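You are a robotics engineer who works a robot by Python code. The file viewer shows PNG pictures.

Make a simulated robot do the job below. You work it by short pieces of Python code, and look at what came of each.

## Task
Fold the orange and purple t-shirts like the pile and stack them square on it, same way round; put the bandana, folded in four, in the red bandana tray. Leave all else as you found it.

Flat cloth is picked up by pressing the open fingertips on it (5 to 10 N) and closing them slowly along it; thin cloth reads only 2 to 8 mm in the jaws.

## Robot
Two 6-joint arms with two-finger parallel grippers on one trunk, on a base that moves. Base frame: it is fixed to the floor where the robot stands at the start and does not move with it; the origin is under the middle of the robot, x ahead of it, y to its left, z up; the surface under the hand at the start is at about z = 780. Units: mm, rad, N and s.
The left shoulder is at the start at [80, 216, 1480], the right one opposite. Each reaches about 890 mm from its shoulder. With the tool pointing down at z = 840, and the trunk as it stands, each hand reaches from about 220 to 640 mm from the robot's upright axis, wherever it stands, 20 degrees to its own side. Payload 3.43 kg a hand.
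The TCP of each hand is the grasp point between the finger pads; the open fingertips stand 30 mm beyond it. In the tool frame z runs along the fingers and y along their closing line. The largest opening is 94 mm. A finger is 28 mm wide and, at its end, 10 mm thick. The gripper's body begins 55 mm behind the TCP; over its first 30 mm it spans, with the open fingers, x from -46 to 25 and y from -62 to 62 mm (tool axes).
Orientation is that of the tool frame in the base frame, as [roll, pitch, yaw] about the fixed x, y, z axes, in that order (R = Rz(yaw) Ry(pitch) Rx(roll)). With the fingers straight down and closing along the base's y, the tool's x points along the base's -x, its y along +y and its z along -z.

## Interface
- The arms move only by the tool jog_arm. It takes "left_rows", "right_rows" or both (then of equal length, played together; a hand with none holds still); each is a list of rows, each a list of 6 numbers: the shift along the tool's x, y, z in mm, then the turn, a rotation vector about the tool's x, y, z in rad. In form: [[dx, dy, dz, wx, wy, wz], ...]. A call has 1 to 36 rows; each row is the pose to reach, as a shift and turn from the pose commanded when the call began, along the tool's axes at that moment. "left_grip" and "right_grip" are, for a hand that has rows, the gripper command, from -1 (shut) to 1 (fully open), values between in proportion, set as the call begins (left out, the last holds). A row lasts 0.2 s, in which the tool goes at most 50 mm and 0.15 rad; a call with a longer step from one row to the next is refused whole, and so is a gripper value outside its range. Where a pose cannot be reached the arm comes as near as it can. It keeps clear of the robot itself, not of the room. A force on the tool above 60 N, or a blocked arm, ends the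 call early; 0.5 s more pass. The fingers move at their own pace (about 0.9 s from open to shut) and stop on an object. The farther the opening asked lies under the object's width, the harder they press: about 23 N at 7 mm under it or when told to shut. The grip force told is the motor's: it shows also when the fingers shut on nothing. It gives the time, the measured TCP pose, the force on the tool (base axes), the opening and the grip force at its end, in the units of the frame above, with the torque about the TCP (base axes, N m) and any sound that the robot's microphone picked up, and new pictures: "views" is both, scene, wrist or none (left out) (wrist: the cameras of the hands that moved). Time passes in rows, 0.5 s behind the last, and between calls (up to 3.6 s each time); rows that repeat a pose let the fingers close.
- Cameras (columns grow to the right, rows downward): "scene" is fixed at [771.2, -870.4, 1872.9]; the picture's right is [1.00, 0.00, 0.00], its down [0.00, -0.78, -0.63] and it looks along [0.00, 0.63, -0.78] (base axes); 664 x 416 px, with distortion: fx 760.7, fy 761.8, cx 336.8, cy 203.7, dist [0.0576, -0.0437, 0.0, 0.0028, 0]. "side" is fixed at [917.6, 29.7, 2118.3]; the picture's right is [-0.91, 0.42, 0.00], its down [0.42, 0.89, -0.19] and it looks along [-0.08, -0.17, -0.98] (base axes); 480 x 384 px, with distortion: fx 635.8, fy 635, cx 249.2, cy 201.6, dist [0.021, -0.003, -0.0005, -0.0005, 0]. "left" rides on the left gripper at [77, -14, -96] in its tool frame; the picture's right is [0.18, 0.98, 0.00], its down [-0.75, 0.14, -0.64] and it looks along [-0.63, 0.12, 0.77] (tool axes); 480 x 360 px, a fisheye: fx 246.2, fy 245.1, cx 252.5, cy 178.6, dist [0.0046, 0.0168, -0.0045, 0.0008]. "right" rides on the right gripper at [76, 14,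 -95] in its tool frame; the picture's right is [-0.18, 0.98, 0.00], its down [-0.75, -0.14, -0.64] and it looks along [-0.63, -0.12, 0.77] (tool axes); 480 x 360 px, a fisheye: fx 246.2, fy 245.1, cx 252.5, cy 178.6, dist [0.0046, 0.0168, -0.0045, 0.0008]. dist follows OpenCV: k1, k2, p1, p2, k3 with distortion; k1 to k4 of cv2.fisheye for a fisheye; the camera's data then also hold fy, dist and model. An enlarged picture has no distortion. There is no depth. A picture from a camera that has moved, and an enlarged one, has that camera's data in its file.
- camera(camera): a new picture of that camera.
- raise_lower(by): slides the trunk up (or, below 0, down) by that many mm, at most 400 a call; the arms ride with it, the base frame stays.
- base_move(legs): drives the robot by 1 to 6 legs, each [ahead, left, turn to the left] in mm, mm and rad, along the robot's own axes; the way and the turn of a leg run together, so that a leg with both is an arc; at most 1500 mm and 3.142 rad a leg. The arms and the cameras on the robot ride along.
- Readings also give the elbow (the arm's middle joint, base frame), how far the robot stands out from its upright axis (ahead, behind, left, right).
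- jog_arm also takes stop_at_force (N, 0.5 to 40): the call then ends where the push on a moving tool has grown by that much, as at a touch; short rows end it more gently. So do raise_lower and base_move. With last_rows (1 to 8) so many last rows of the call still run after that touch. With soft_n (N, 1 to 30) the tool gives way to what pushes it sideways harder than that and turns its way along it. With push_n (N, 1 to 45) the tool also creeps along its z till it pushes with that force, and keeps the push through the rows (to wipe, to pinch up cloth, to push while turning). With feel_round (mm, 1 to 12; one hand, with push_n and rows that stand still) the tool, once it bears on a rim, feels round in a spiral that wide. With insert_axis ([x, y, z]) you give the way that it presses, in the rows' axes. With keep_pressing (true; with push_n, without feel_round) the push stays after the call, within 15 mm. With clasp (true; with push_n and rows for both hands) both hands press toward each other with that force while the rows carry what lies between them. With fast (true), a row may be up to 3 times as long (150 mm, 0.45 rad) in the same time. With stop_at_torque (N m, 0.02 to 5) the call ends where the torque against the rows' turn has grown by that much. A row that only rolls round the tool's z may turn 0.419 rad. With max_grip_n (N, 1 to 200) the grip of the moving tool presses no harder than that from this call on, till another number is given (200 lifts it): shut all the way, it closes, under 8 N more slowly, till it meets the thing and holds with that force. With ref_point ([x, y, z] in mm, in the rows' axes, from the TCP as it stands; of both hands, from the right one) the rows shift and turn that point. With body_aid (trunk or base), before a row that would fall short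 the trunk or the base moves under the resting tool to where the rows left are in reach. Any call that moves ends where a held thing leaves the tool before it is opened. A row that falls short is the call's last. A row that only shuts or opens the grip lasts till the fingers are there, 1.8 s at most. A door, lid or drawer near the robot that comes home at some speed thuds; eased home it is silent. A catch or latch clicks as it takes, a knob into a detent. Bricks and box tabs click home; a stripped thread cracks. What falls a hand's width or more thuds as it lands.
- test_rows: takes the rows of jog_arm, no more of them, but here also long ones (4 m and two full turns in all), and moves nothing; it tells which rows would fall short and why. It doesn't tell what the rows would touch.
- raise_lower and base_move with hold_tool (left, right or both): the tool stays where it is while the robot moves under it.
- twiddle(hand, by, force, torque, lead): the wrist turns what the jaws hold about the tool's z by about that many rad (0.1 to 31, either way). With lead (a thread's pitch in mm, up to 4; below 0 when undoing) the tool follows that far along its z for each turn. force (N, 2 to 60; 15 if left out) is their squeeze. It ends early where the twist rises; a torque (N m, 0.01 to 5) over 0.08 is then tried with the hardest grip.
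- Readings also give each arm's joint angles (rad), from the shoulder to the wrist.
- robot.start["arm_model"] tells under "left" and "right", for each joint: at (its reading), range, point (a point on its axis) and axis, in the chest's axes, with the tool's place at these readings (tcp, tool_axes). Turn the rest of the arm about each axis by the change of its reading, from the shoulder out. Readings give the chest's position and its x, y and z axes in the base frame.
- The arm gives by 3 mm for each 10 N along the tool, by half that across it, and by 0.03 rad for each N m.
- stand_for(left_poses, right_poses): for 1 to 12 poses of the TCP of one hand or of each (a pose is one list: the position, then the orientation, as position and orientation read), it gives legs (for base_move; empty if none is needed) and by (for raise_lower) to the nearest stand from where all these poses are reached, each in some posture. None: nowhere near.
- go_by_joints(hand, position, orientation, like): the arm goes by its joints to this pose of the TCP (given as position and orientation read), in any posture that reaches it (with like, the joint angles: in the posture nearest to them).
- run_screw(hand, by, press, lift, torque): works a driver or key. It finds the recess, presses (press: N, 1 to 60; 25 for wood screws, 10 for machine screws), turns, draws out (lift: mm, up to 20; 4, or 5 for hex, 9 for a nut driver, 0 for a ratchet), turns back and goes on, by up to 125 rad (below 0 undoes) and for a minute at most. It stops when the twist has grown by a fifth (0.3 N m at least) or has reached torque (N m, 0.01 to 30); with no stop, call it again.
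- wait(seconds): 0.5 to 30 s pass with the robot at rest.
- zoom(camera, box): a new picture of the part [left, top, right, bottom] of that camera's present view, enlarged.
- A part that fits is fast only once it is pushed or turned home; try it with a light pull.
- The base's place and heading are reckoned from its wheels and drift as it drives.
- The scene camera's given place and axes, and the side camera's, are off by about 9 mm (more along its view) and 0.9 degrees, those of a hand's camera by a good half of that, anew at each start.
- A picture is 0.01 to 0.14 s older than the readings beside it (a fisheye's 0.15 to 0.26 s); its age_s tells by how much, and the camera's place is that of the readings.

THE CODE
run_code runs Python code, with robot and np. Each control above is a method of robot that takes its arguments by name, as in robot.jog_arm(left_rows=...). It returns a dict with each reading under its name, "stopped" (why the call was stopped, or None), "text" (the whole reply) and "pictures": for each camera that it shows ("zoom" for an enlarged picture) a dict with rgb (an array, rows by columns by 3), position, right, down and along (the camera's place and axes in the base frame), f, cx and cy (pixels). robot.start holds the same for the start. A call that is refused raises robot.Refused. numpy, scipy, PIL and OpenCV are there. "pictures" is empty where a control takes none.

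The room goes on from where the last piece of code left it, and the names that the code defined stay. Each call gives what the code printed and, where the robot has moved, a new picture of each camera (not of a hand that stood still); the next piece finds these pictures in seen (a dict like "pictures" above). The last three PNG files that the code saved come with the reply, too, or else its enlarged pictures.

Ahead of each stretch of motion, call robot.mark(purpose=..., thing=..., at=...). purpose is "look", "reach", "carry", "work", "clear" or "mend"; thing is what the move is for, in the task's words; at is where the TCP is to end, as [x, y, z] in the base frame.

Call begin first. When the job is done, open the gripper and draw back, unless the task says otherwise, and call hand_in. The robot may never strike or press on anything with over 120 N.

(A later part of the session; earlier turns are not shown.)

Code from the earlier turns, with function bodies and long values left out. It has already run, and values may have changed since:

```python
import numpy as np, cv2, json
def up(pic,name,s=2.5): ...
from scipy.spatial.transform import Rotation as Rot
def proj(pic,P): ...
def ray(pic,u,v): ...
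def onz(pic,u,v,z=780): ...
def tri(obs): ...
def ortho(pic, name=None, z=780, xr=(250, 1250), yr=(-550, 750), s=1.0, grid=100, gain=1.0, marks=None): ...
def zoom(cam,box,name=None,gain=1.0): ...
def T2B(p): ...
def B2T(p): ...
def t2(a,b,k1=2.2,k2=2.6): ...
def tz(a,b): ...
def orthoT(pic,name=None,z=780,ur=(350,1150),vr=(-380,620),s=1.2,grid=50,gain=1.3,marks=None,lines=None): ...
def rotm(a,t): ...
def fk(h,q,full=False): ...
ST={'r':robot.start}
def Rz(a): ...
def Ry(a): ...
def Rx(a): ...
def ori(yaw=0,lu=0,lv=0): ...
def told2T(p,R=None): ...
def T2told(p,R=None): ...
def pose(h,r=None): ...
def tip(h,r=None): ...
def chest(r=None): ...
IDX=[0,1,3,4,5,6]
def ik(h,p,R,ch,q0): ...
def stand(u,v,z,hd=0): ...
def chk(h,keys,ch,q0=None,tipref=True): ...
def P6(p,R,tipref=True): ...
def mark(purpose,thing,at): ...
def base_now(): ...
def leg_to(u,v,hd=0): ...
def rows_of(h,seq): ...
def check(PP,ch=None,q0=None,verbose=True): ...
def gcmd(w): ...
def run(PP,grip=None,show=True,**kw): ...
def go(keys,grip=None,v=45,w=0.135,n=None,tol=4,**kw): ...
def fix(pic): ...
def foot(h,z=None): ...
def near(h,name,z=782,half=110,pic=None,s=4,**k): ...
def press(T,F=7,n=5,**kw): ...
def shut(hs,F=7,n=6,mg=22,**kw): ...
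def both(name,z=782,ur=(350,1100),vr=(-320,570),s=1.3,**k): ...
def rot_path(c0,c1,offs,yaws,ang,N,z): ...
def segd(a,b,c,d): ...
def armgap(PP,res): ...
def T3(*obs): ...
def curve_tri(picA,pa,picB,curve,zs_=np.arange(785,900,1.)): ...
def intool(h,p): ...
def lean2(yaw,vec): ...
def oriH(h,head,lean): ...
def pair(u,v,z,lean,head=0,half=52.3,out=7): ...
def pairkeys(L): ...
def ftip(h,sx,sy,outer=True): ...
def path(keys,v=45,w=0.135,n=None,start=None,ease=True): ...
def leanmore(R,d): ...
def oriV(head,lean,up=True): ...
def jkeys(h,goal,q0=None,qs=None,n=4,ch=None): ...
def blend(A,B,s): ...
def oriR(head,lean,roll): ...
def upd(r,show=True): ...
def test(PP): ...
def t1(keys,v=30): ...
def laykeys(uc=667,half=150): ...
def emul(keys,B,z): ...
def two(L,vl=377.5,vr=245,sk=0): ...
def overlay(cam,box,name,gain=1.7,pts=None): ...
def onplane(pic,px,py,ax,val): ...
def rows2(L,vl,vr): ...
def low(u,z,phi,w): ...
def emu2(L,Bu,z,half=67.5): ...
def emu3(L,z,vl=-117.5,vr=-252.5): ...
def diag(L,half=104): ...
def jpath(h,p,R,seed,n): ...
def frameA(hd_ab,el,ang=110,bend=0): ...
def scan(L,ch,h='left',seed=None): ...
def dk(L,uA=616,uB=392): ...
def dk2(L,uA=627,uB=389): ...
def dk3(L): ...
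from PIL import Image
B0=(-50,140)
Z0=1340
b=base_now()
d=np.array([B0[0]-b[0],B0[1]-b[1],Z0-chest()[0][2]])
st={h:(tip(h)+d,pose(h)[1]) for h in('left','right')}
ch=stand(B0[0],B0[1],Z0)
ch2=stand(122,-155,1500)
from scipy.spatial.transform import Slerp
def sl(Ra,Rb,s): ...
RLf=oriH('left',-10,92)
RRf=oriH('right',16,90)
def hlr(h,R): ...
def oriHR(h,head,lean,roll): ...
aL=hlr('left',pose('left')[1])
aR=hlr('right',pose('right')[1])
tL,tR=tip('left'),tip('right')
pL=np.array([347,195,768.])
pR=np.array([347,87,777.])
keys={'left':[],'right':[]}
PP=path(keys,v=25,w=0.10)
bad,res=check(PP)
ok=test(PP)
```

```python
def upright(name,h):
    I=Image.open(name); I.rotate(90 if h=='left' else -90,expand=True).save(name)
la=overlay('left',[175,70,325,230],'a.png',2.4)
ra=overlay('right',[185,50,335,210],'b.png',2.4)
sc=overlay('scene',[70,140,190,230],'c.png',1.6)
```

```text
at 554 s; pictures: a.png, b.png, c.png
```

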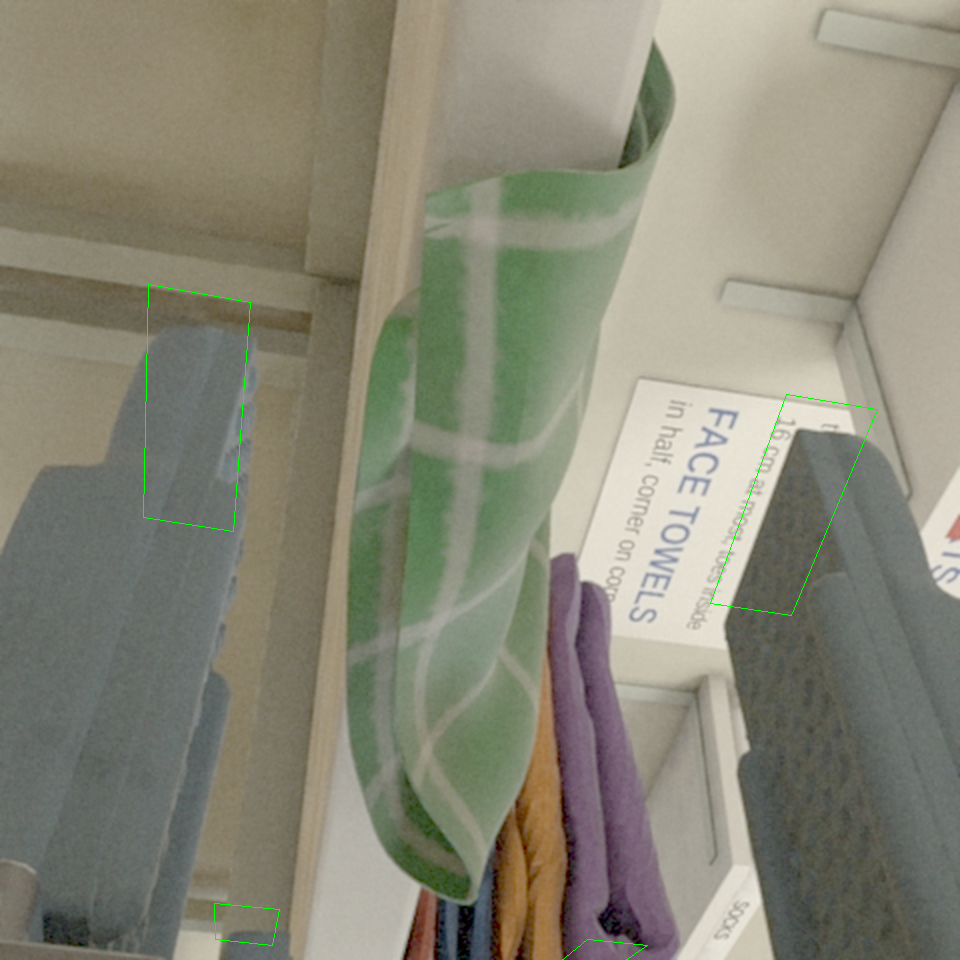

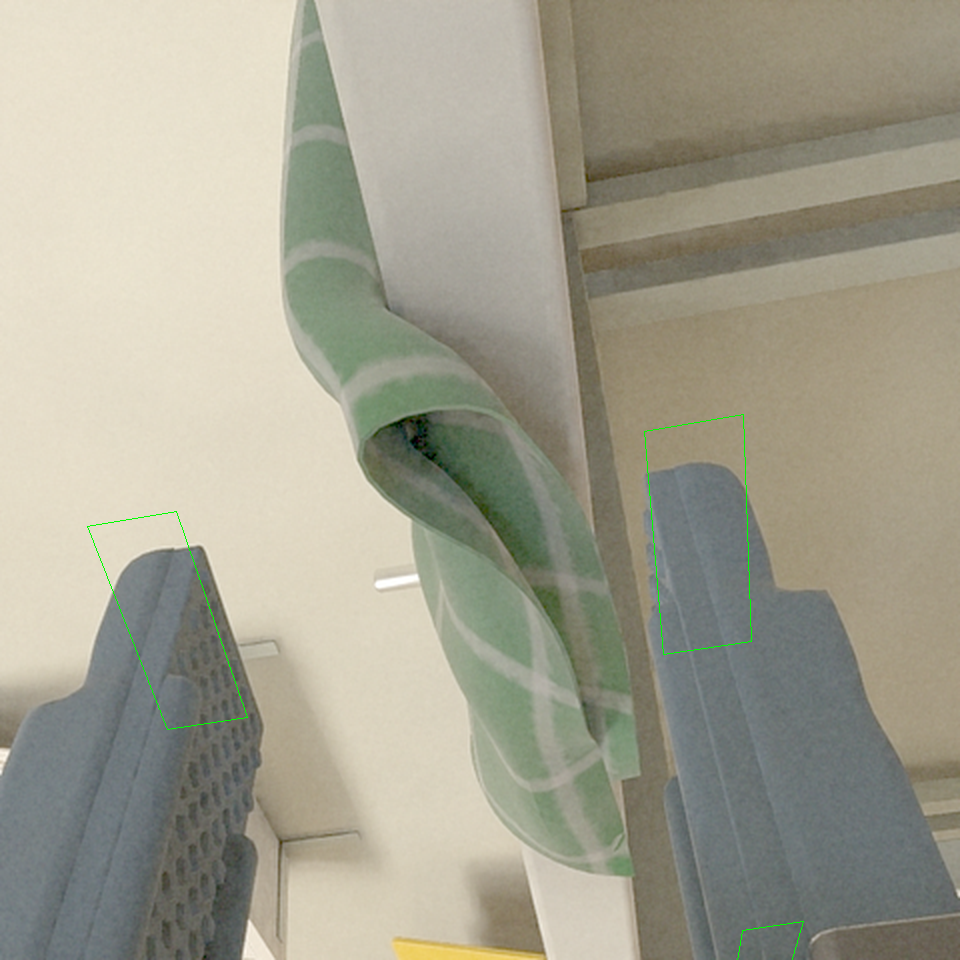

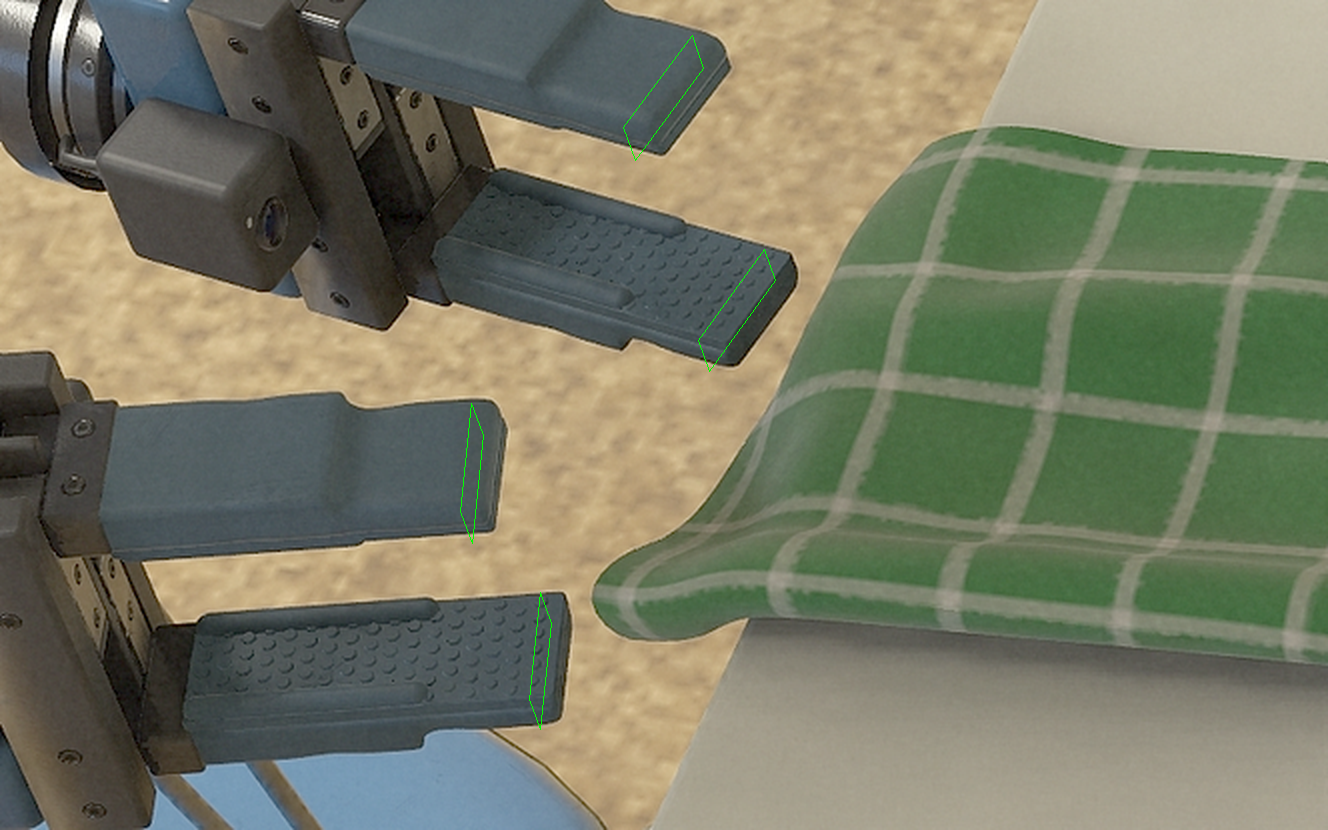

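```python
print('upper')
for a,b in [((427,195),(633,877)),((424,232),(627,857)),((412,435),(598,750)),((400,640),(578,695)),((412,775),(505,560)),((472,895),(360,455))]:
    print(T3((la,*a),(ra,*b)))
print('lower')
for a,b in [((385,322),(638,775)),((356,500),(631,705)),((349,657),(605,586)),((370,795),(520,430))]:
    print(T3((la,*a),(ra,*b)))
print('table face: left cam',[onplane(la,*p,0,398) for p in[(445,20),(420,280),(655,20),(622,160),(340,720)]])
print('table face: right cam',[onplane(ra,*p,0,398) for p in[(545,20),(585,450),(320,20),(385,305),(632,900),(525,860)]])
print(B2T(la['position']).round(),B2T(ra['position']).round())
```

```text
upper
(array([373., 209., 757.]), array([0.6, 0.6]))
(array([375., 203., 757.]), array([0.5, 0.5]))
(array([378., 170., 760.]), array([0.7, 0.7]))
(array([367., 139., 763.]), array([1.2, 1.2]))
(array([366., 107., 770.]), array([1., 1.]))
(array([360.,  80., 784.]), array([1.8, 1.8]))
lower
(array([381., 185., 754.]), array([1.2, 1.2]))
(array([377., 157., 754.]), array([0.8, 0.8]))
(array([375., 125., 756.]), array([0.9, 0.9]))
(array([372.,  91., 765.]), array([0.5, 0.5]))
table face: left cam [array([398., 217., 757.]), array([398., 181., 760.]), array([398., 222., 782.]), array([398., 204., 783.]), array([398.,  77., 759.])]
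table face: right cam [array([398.,  56., 755.]), array([398., 119., 755.]), array([398.,  51., 779.]), array([398.,  88., 780.]), array([398., 265., 756.]), array([398., 239., 779.])]
[236. 292. 749.] [246. -20. 762.]
at 554 s; pictures: none, as the robot has not moved
```

```python
mark('reach','bandana',(381,181,801))
RLf=oriH('left',-10,94); RRf=oriH('right',16,92)
keys={'left':[((372,185,770),RLf),((391,179,772),RLf),((389,179.5,779),RLf),((381,180.5,789),RLf),((377,181,800),RLf),((382,180,801),RLf)],
      'right':[((370,91,777),RRf),((388,95,778),RRf),((387,95,785),RRf),((383,94,793),RRf),((381,93.5,801),RRf),((385,94.5,802),RRf)]}
PP=path(keys,v=[14,9,5,5,5,4],w=0.1)
bad,res=check(PP); ok=test(PP)
if ok and bad<3:
    r=run(PP,grip={'left':48,'right':50})
    la=overlay('left',[175,70,325,230],'a.png',2.4)
    ra=overlay('right',[185,50,335,210],'b.png',2.4)
    sc=overlay('scene',[70,130,190,220],'c.png',1.6)
```

```text
left rows 13 max err 0.0 at 12 elbow zmin 978 qmin [-0.92 -0.3   1.13 -2.32 -0.99  0.82] qmax [-0.81 -0.22  1.32 -2.2  -0.88  0.94]
right rows 13 max err 0.0 at 1 elbow zmin 983 qmin [-0.79 -0.38  1.26 -2.53 -0.8   0.98] qmax [-0.67 -0.3   1.39 -2.39 -0.69  1.08]
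min wrist dist 190, tcp dist 98
TEST: every row is in reach
NOTE ["left joints allow a turn about the tool's z of: [3.84, -2.094]", "right joints allow a turn about the tool's z of: [1.92, -4.014]", 'stops so far: 1']
t=556.8 stop=None
 left tip [382.9 180.2 800.9] z-axis [ 0.98 -0.17  0.07] y-axis [-0.07  0.01  1.  ] F [ 2.1 -3.7  0.8] w 47.5 gf 0.0
 right tip [385.9  93.9 801.6] z-axis [0.96 0.27 0.03] y-axis [ 0.03  0.01 -1.  ] F [-0.2 -0.1  0.3] w 50.0 gf 0.0
at 557 s; pictures: scene, right, left, side, a.png, b.png, c.png
```

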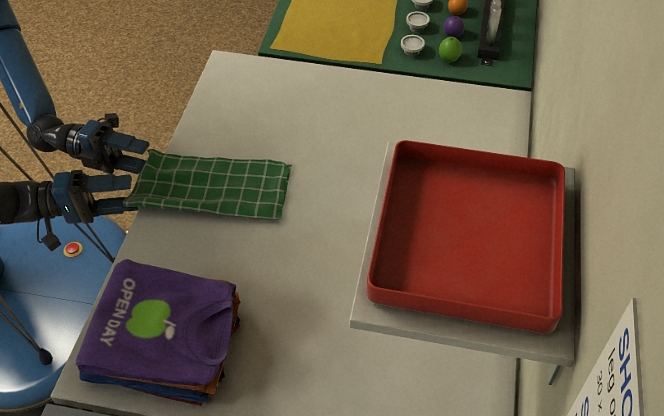

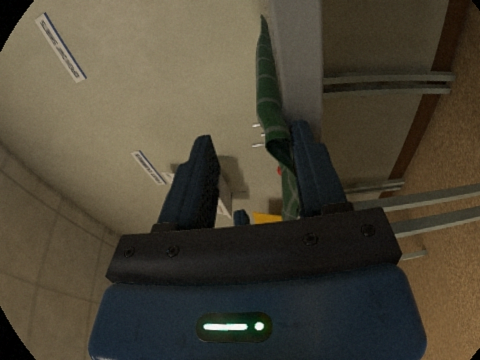

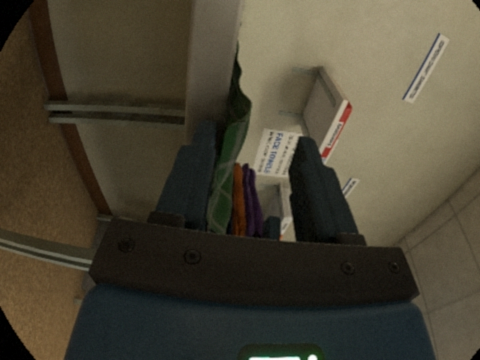

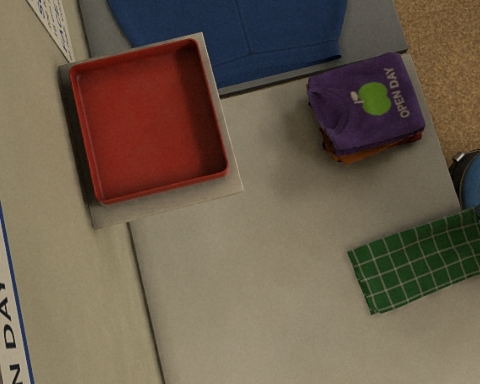

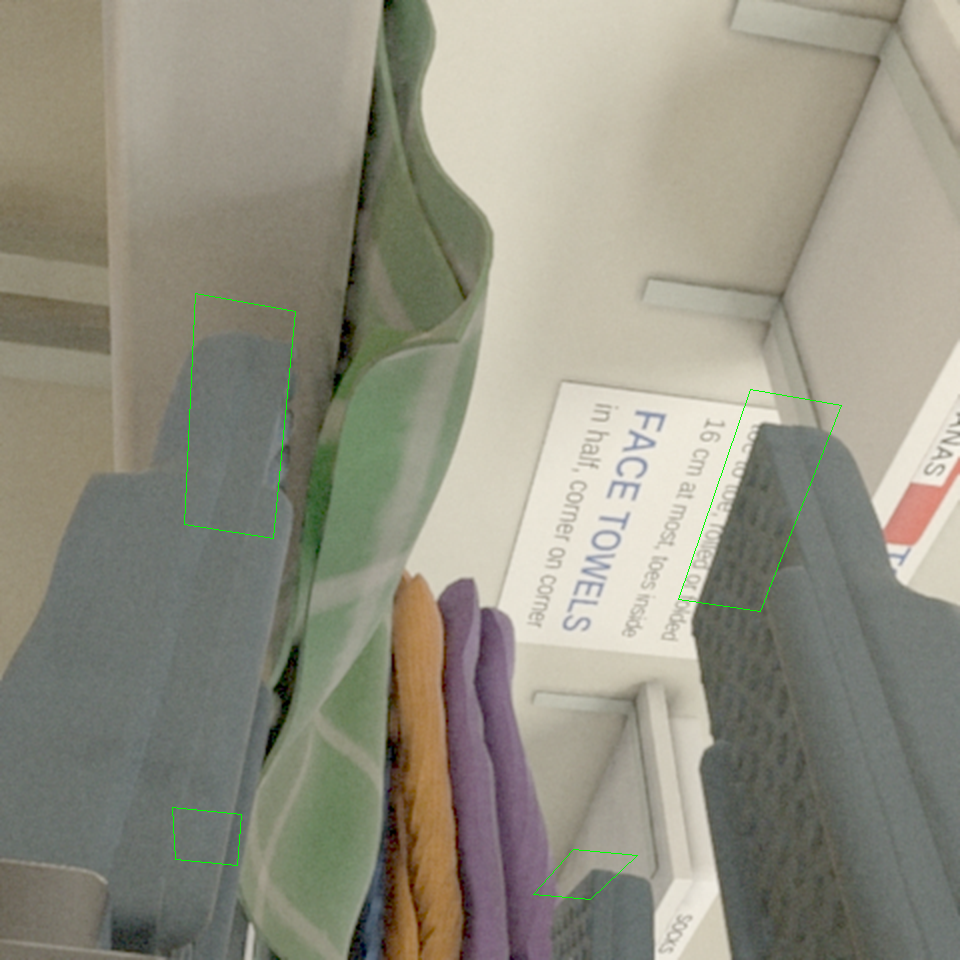

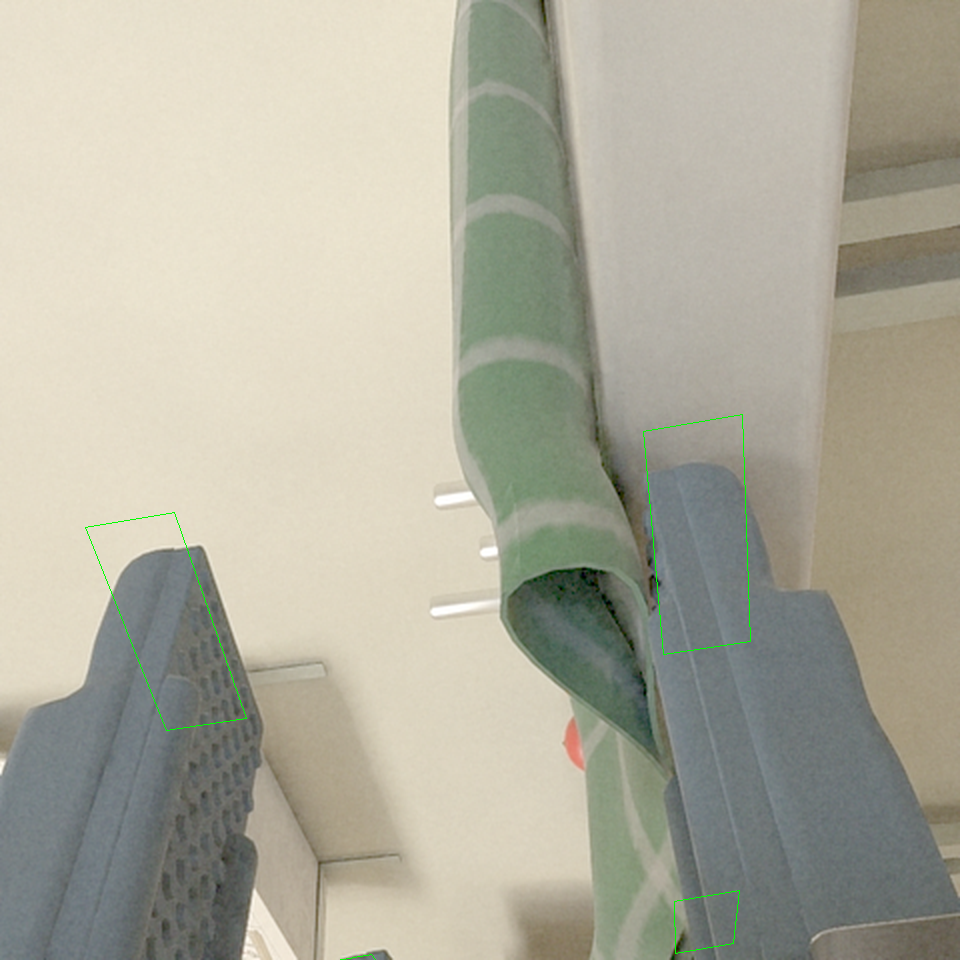

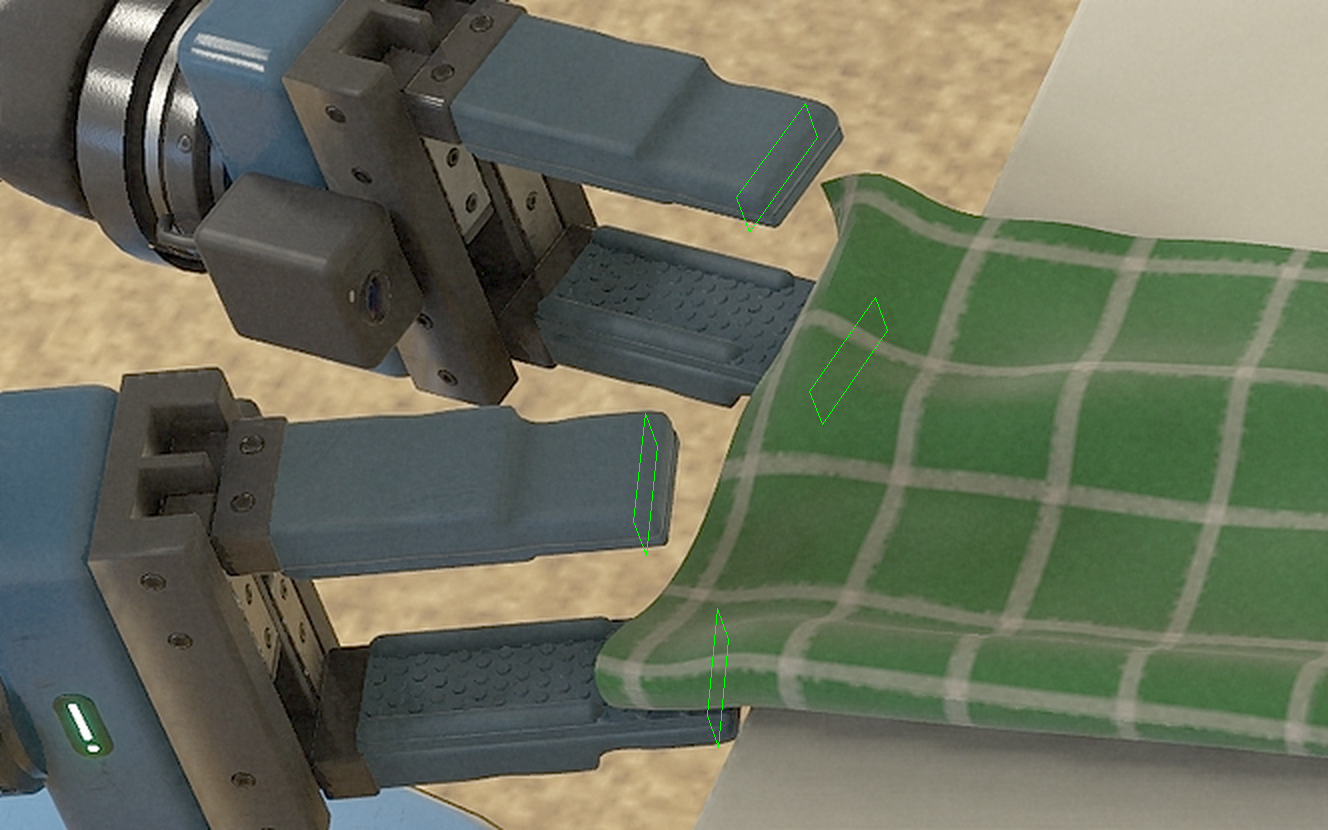

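```python
mark('reach','bandana',(380,181,798))
PP={}
for h,dp in(('left',np.array([-4,0.7,-3.])),('right',np.array([-1.5,0,-4.]))):
    p,R=pose(h); PP[h]=[(p+dp*min(1,(i+1)/3),R) for i in range(6)]
r=run(PP,grip={'left':0,'right':0},max_grip_n=22)
la=overlay('left',[175,60,325,220],'a.png',2.4)
ra=overlay('right',[185,50,335,210],'b.png',2.4)
sc=overlay('scene',[70,130,190,220],'c.png',1.6)
```

```text
NOTE ["left joints allow a turn about the tool's z of: [3.84, -2.094]", "right joints allow a turn about the tool's z of: [1.92, -4.014]", 'stops so far: 1']
t=558.3 stop=None
 left tip [378.7 180.7 797.3] z-axis [ 0.98 -0.17  0.07] y-axis [-0.07  0.01  1.  ] F [ 2.9 -4.4  2.4] w 2.2 gf 23.0
 right tip [384.5  94.  798.2] z-axis [0.96 0.27 0.03] y-axis [ 0.03  0.01 -1.  ] F [ 0.9 -0.   1.4] w 7.9 gf 23.0
at 558 s; pictures: scene, right, left, side, a.png, b.png, c.png
```

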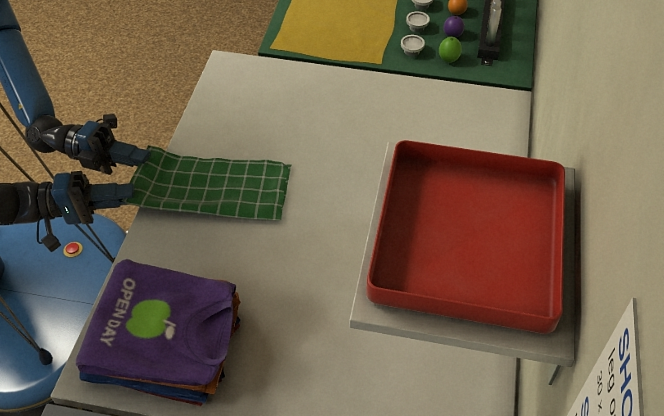

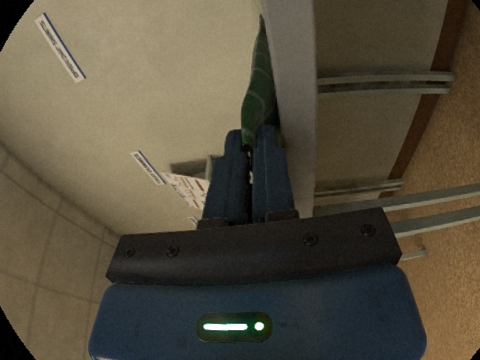

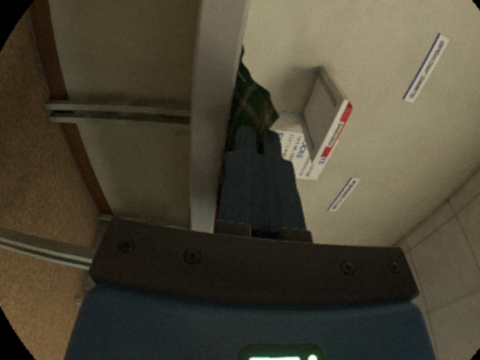

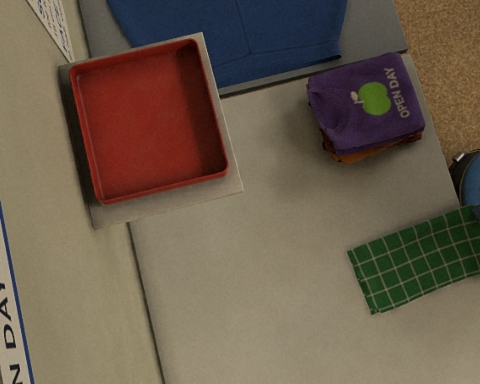

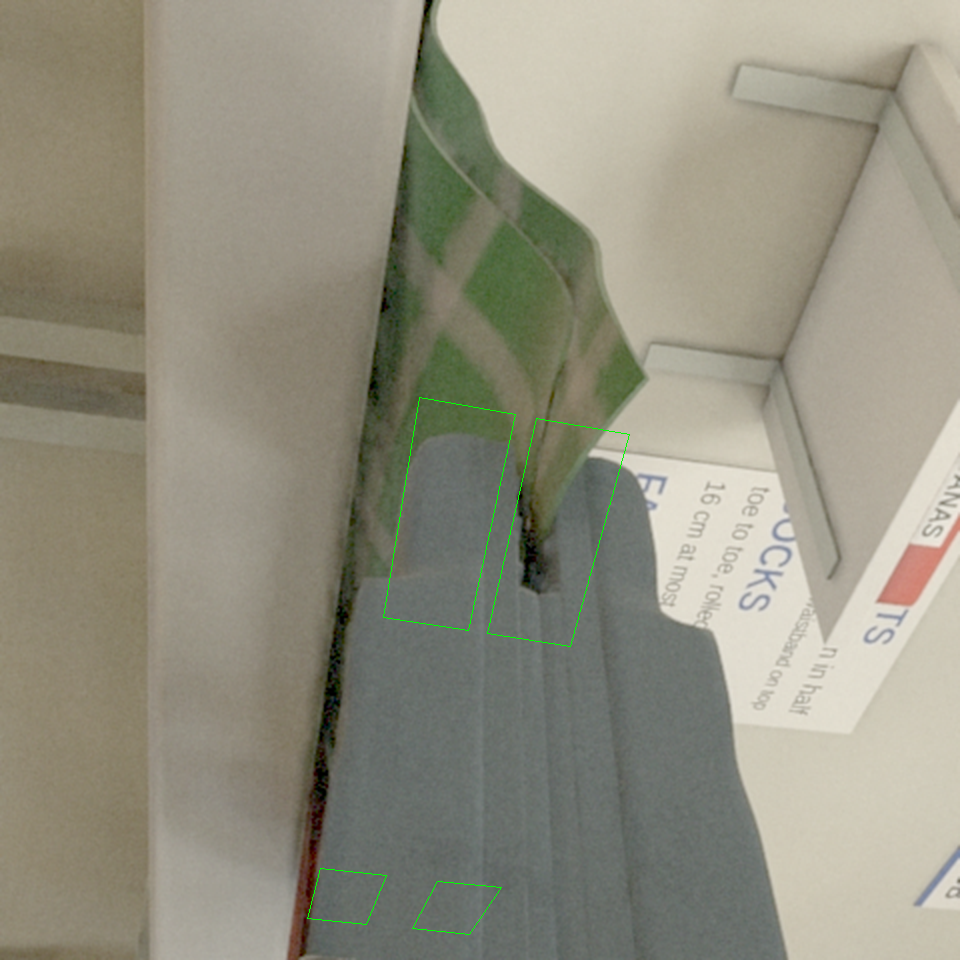

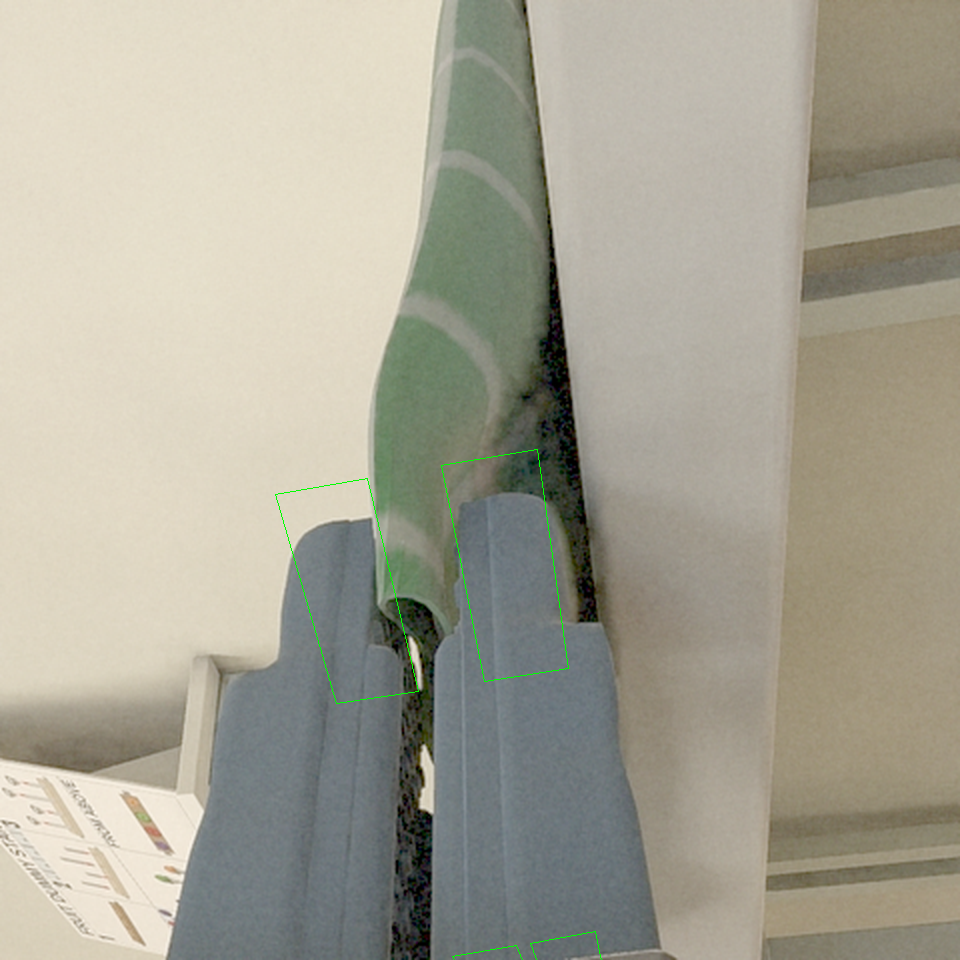

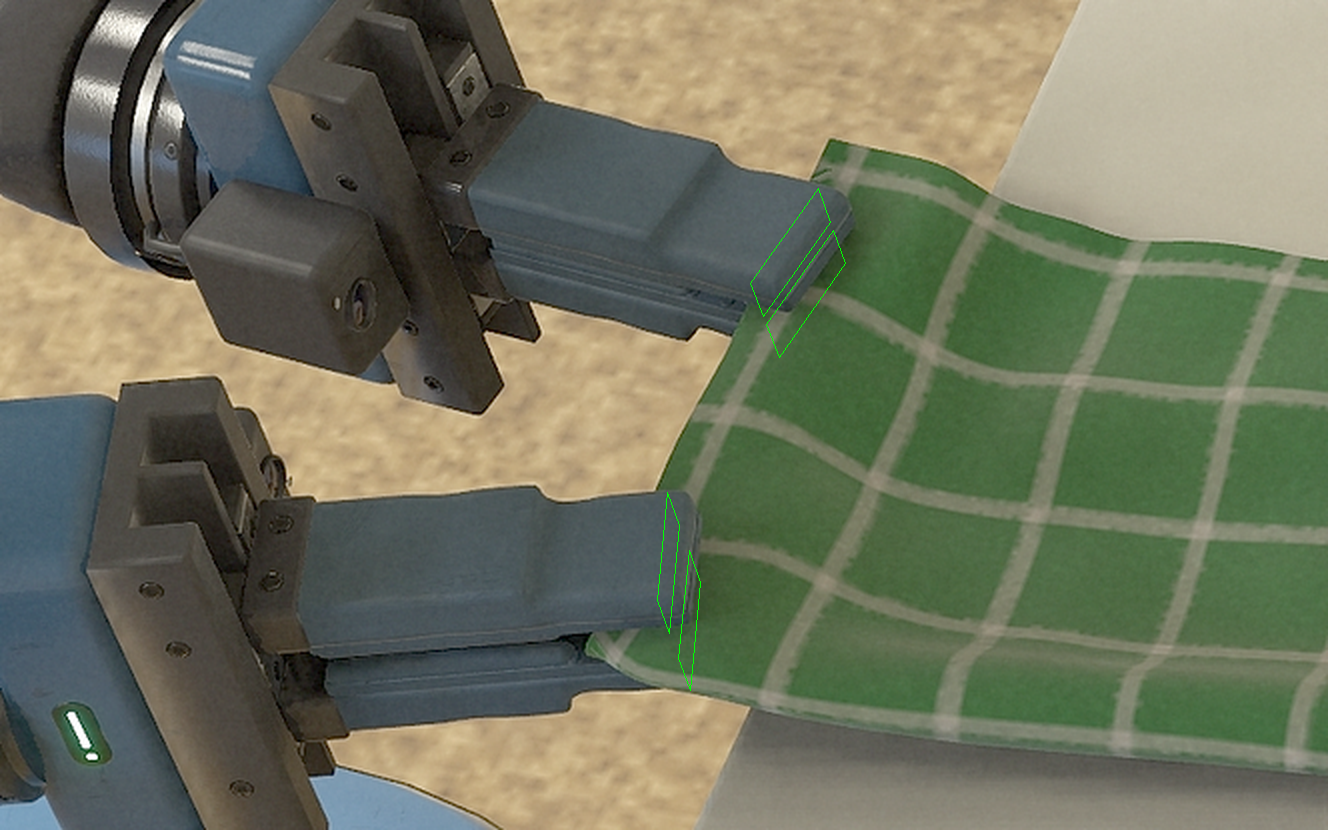

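```python
tL,tR=tip('left'),tip('right')
mark('carry','bandana',(410,180,885))
keys={'left':[(tL+[6,0,35],oriH('left',-10,88)),(tL+[30,1,88],oriH('left',-10,80))],
      'right':[(tR+[6,0,34],oriH('right',16,87)),(tR+[30,1,87],oriH('right',16,80))]}
PP=path(keys,v=14,w=0.06)
bad,res=check(PP); ok=test(PP)
for h in PP:
    q=np.array(ST['r'][h+'_joint angles'])
    for p,R in PP[h]:
        q,e,pts=ik(h,p,R,chest(),q); print(h,(p+30*R[:,2]).round(),'%.1f'%e,q[IDX].round(2))
if ok and bad<3:
    r=run(PP)
    la=overlay('left',[140,20,330,210],'a.png',2.4)
    ra=overlay('right',[170,20,360,210],'b.png',2.4)
    sc=overlay('scene',[90,90,310,230],'c.png',1.6)
```

```text
left rows 9 max err 0.0 at 0 elbow zmin 984 qmin [-0.85 -0.41  1.36 -2.18 -0.86 -0.11] qmax [-0.73 -0.31  1.89 -1.39 -0.55  0.78]
right rows 9 max err 0.0 at 8 elbow zmin 988 qmin [-0.68 -0.44  1.43 -2.42 -0.65 -0.21] qmax [-0.58 -0.36  1.9  -1.32 -0.31  0.95]
min wrist dist 191, tcp dist 100
TEST: every row is in reach
left [379. 181. 804.] 0.0 [-0.85 -0.31  1.36 -2.18 -0.86  0.78]
left [381. 181. 815.] 0.0 [-0.85 -0.34  1.45 -2.1  -0.8   0.69]
left [383. 181. 826.] 0.0 [-0.84 -0.37  1.54 -2.02 -0.74  0.59]
left [386. 181. 837.] 0.0 [-0.82 -0.39  1.62 -1.92 -0.69  0.48]
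left [390. 181. 848.] 0.0 [-0.81 -0.4   1.69 -1.82 -0.65  0.37]
left [394. 181. 859.] 0.0 [-0.79 -0.41  1.75 -1.71 -0.61  0.25]
left [399. 181. 869.] 0.0 [-0.77 -0.41  1.81 -1.59 -0.58  0.12]
left [405. 181. 879.] 0.0 [-0.74 -0.41  1.86 -1.47 -0.56 -0.02]
left [409. 182. 885.] 0.0 [-0.73 -0.41  1.89 -1.39 -0.55 -0.11]
right [385.  94. 805.] 0.0 [-0.68 -0.36  1.43 -2.42 -0.65  0.95]
right [387.  94. 816.] 0.0 [-0.68 -0.39  1.51 -2.35 -0.59  0.88]
right [389.  94. 826.] 0.0 [-0.67 -0.41  1.58 -2.27 -0.52  0.79]
right [392.  94. 837.] 0.0 [-0.65 -0.43  1.65 -2.17 -0.46  0.68]
right [395.  94. 848.] 0.0 [-0.64 -0.44  1.72 -2.04 -0.41  0.54]
right [400.  94. 859.] 0.0 [-0.63 -0.44  1.77 -1.88 -0.37  0.37]
right [405.  95. 869.] 0.0 [-0.61 -0.44  1.83 -1.69 -0.33  0.17]
right [411.  95. 879.] 0.0 [-0.59 -0.44  1.88 -1.46 -0.31 -0.06]
right [414.  95. 885.] 0.0 [-0.58 -0.44  1.9  -1.32 -0.31 -0.21]
NOTE ["left joints allow a turn about the tool's z of: [2.793, -3.142]", "right joints allow a turn about the tool's z of: [3.142, -2.793]", 'stops so far: 1']
t=560.5 stop=None
 left tip [408.4 181.4 885.6] z-axis [ 0.97 -0.17 -0.17] y-axis [ 0.17 -0.03  0.99] F [ 1.1 -5.3  2.2] w 2.2 gf 23.3
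 right tip [414.1  95.4 884.8] z-axis [ 0.95  0.27 -0.17] y-axis [-0.16 -0.04 -0.99] F [2.3 1.  1. ] w 7.6 gf 23.1
at 561 s; pictures: scene, right, left, side, a.png, b.png, c.png
```

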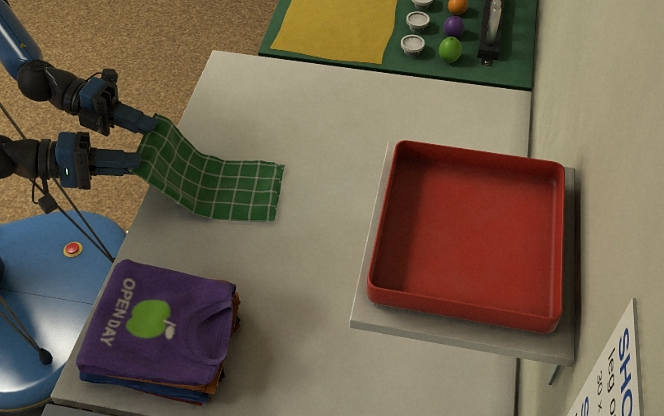

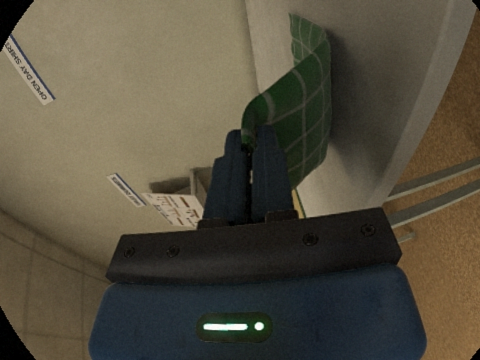

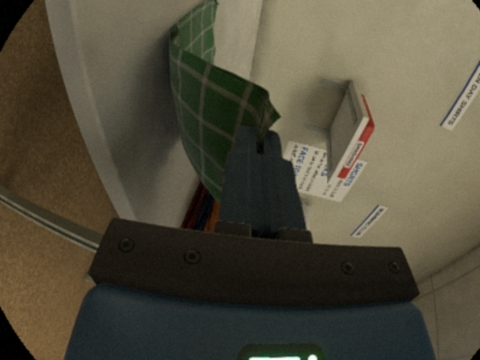

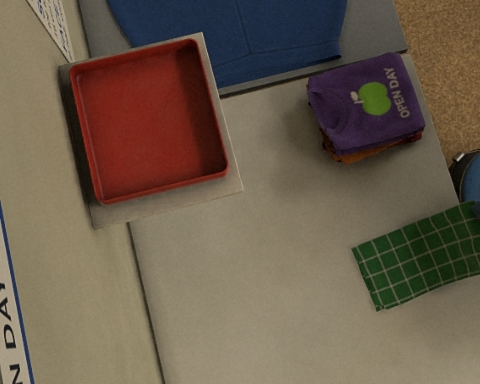

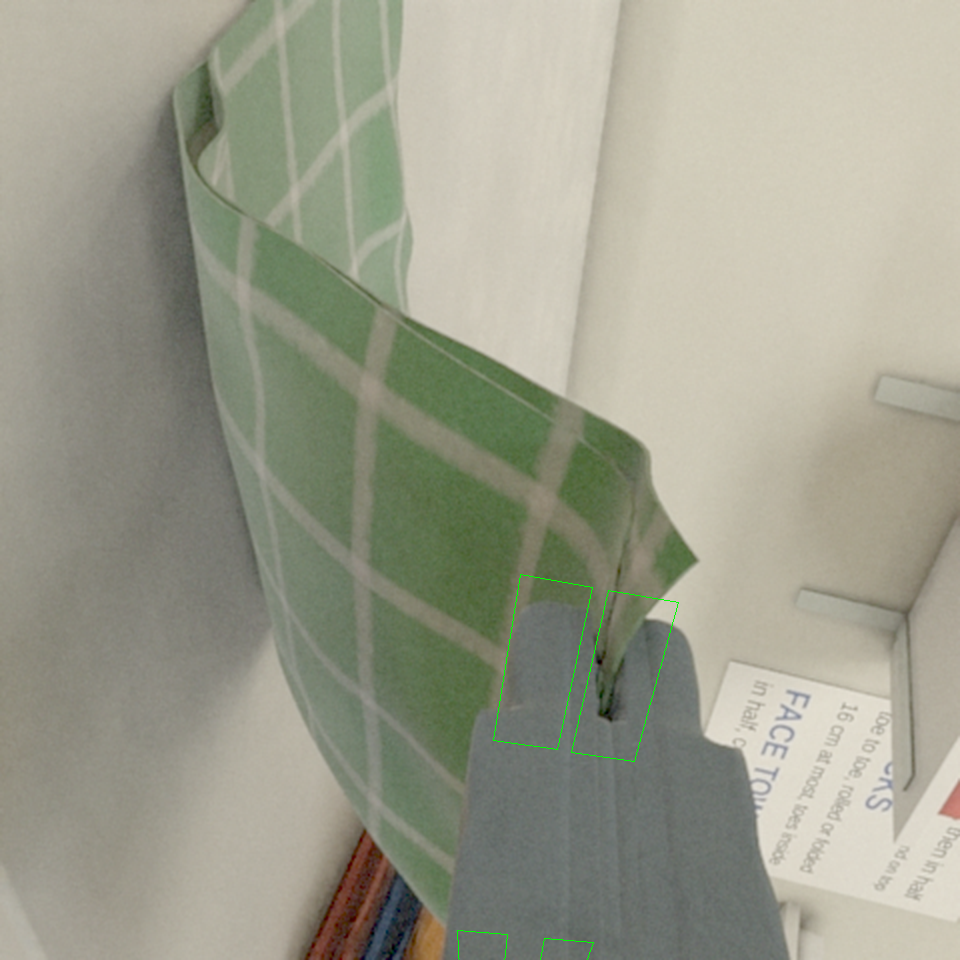

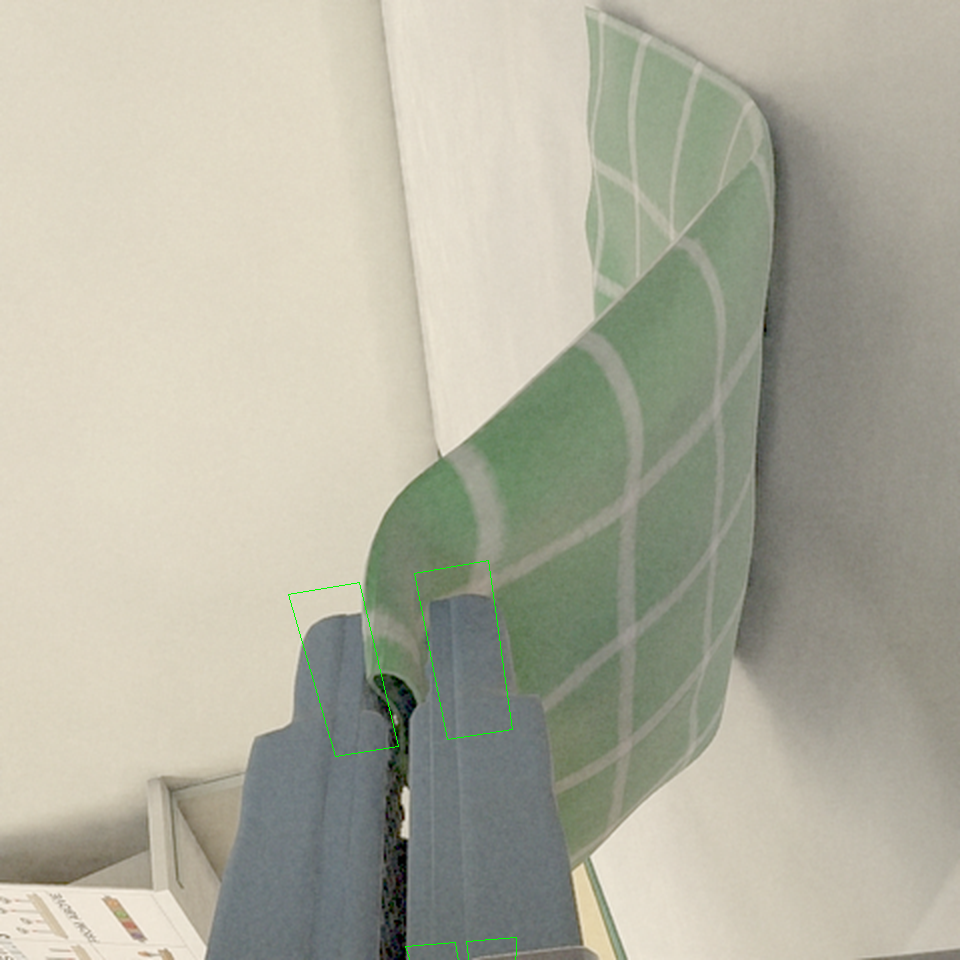

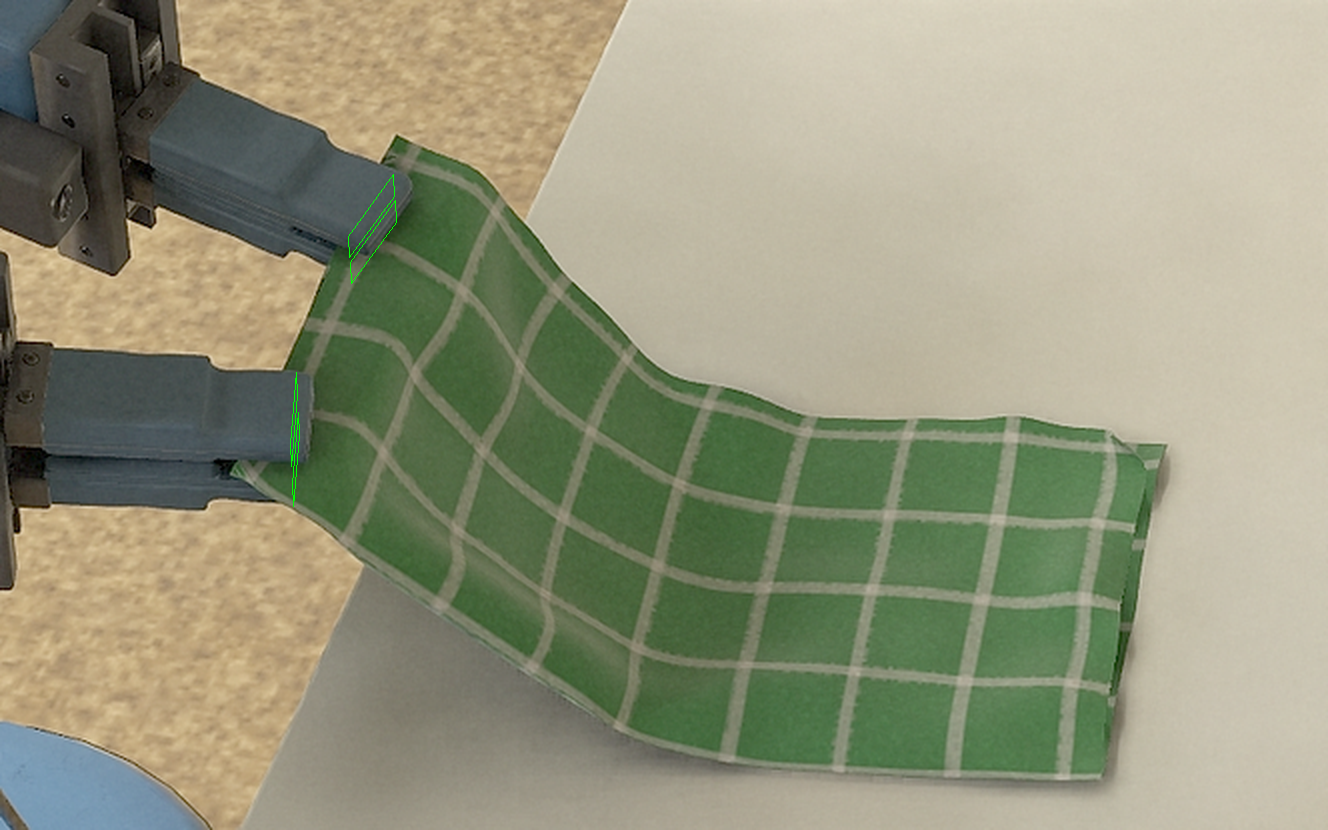

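```python
tL,tR=tip('left'),tip('right'); M0=(tL+tR)/2
def Ry_(a): return Rot.from_euler('y',a,degrees=True).as_matrix()
G={h:(Ry_(-10)@Rz(-4.3)@(tip(h)-M0), Ry_(-10)@Rz(-4.3)@pose(h)[1]) for h in('left','right')}
print({h:(G[h][0].round(1),G[h][1][:,2].round(2),G[h][1][:,1].round(2)) for h in G})
def pair(L):
    "L of (u,v,z,lean[,yaw[,roll]]) for the mid point of the two tips; lean 90 = level"
    K={'left':[],'right':[]}
    for k in L:
        u,v,z,ln=k[:4]; yw=k[4] if len(k)>4 else 0; rl=k[5] if len(k)>5 else 0
        A=Rz(yw)@Rot.from_euler('x',rl,degrees=True).as_matrix()@Ry_(90-ln)
        for h in K: K[h].append((np.array([u,v,z],float)+A@G[h][0],A@G[h][1]))
    return K
keys=pair([(470,141,960,74,3.5),(560,142,1070,74,1.5),(708,140,1305,78,0)])
PP=path(keys,v=[18,25,32],w=0.08)
bad,res=check(PP); ok=test(PP)
for h in PP:
    q=np.array(ST['r'][h+'_joint angles'])
    for p,R in PP[h][::2]:
        q,e,pts=ik(h,p,R,chest(),q); print(h,(p+30*R[:,2]).round(),'%.1f'%e,q[IDX].round(2))
if ok and bad<3:
    mark('carry','bandana',(708,183,1465))
    r=run(PP)
    r=upd(robot.raise_lower(by=160.))
    sc=overlay('scene',[170,0,470,190],'c.png',1.6)
    la=overlay('left',[40,20,320,230],'a.png',2.4)
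    ra=overlay('right',[190,20,470,230],'b.png',2.4)
```

```text
{'left': (array([ 0.3, 43.1,  0.4]), array([ 0.97, -0.24, -0.  ]), array([-0.01, -0.05,  1.  ])), 'right': (array([ -0.3, -43.1,  -0.4]), array([0.98, 0.2 , 0.  ]), array([ 0.01, -0.03, -1.  ]))}
left rows 21 max err 0.0 at 17 elbow zmin 976 qmin [-0.71 -0.4   1.85 -1.29 -1.23 -1.57] qmax [-0.25  0.75  2.15  0.   -0.53 -0.22]
right rows 21 max err 0.0 at 17 elbow zmin 976 qmin [-0.57 -0.43  1.86 -1.15 -1.24 -1.53] qmax [-0.26  0.75  2.15 -0.06 -0.31 -0.37]
min wrist dist 191, tcp dist 100
TEST: every row is in reach
left [415. 182. 894.] 0.0 [-0.71 -0.4   1.92 -1.29 -0.54 -0.22]
left [436. 183. 920.] 0.0 [-0.63 -0.37  2.01 -0.94 -0.54 -0.58]
left [457. 184. 947.] 0.0 [-0.57 -0.31  2.08 -0.68 -0.59 -0.86]
left [484. 184. 980.] 0.0 [-0.5  -0.23  2.13 -0.47 -0.67 -1.08]
left [ 516.  185. 1017.] 0.0 [-0.44 -0.13  2.15 -0.31 -0.76 -1.26]
left [ 547.  185. 1055.] 0.0 [-0.39 -0.01  2.15 -0.2  -0.86 -1.37]
left [ 582.  185. 1101.] 0.0 [-0.35  0.14  2.14 -0.13 -0.98 -1.45]
left [ 617.  185. 1153.] 0.0 [-0.31  0.3   2.1  -0.07 -1.08 -1.5 ]
left [ 651.  184. 1207.] 0.0 [-0.29  0.46  2.03 -0.04 -1.16 -1.53]
left [ 683.  184. 1261.] 0.0 [-0.27  0.63  1.94 -0.01 -1.21 -1.56]
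left [ 708.  183. 1305.] 0.0 [-0.25  0.75  1.85  0.   -1.23 -1.57]
right [420.  96. 893.] 0.0 [-0.57 -0.43  1.93 -1.15 -0.31 -0.37]
right [441.  97. 920.] 0.0 [-0.52 -0.38  2.02 -0.66 -0.39 -0.87]
right [462.  98. 947.] 0.0 [-0.48 -0.32  2.08 -0.43 -0.5  -1.11]
right [488.  98. 979.] 0.0 [-0.44 -0.24  2.13 -0.3  -0.62 -1.24]
right [ 519.   99. 1016.] 0.0 [-0.41 -0.13  2.15 -0.23 -0.74 -1.33]
right [ 549.   99. 1054.] 0.0 [-0.38 -0.01  2.15 -0.18 -0.86 -1.38]
right [ 582.   99. 1101.] 0.0 [-0.35  0.14  2.14 -0.14 -0.97 -1.43]
right [ 617.   99. 1153.] 0.0 [-0.32  0.3   2.1  -0.11 -1.08 -1.47]
right [ 650.   98. 1206.] 0.0 [-0.3   0.46  2.03 -0.09 -1.16 -1.49]
right [ 683.   98. 1261.] 0.0 [-0.28  0.62  1.95 -0.08 -1.22 -1.51]
right [ 708.   97. 1305.] 0.0 [-0.26  0.75  1.86 -0.06 -1.24 -1.53]
NOTE ["left joints allow a turn about the tool's z of: [1.396, -4.538]", "right joints allow a turn about the tool's z of: [4.538, -1.396]", 'stops so far: 1']
t=565.3 stop=None
 left tip [ 709.7  184.9 1304.3] z-axis [ 0.95 -0.24 -0.21] y-axis [ 0.21 -0.05  0.98] F [ 1.7 -4.2 -0.2] w 2.2 gf 22.8
 right tip [ 707.1   97.3 1305.1] z-axis [ 0.96  0.2  -0.2 ] y-axis [-0.2  -0.04 -0.98] F [1.  0.8 1.7] w 2.2 gf 23.1
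NOTE ['stops so far: 1']
t=568.1 stop=None
 left tip [ 710.1  184.1 1463.9] z-axis [ 0.95 -0.24 -0.21] y-axis [ 0.21 -0.05  0.98] F [ 1.9 -2.6 -1. ] w 2.2 gf 23.2
 right tip [ 707.1   97.6 1464.1] z-axis [ 0.96  0.2  -0.2 ] y-axis [-0.2  -0.04 -0.98] F [1.6 0.6 1.5] w 2.2 gf 23.1
at 569 s; pictures: scene, right, left, side, c.png, a.png, b.png
```

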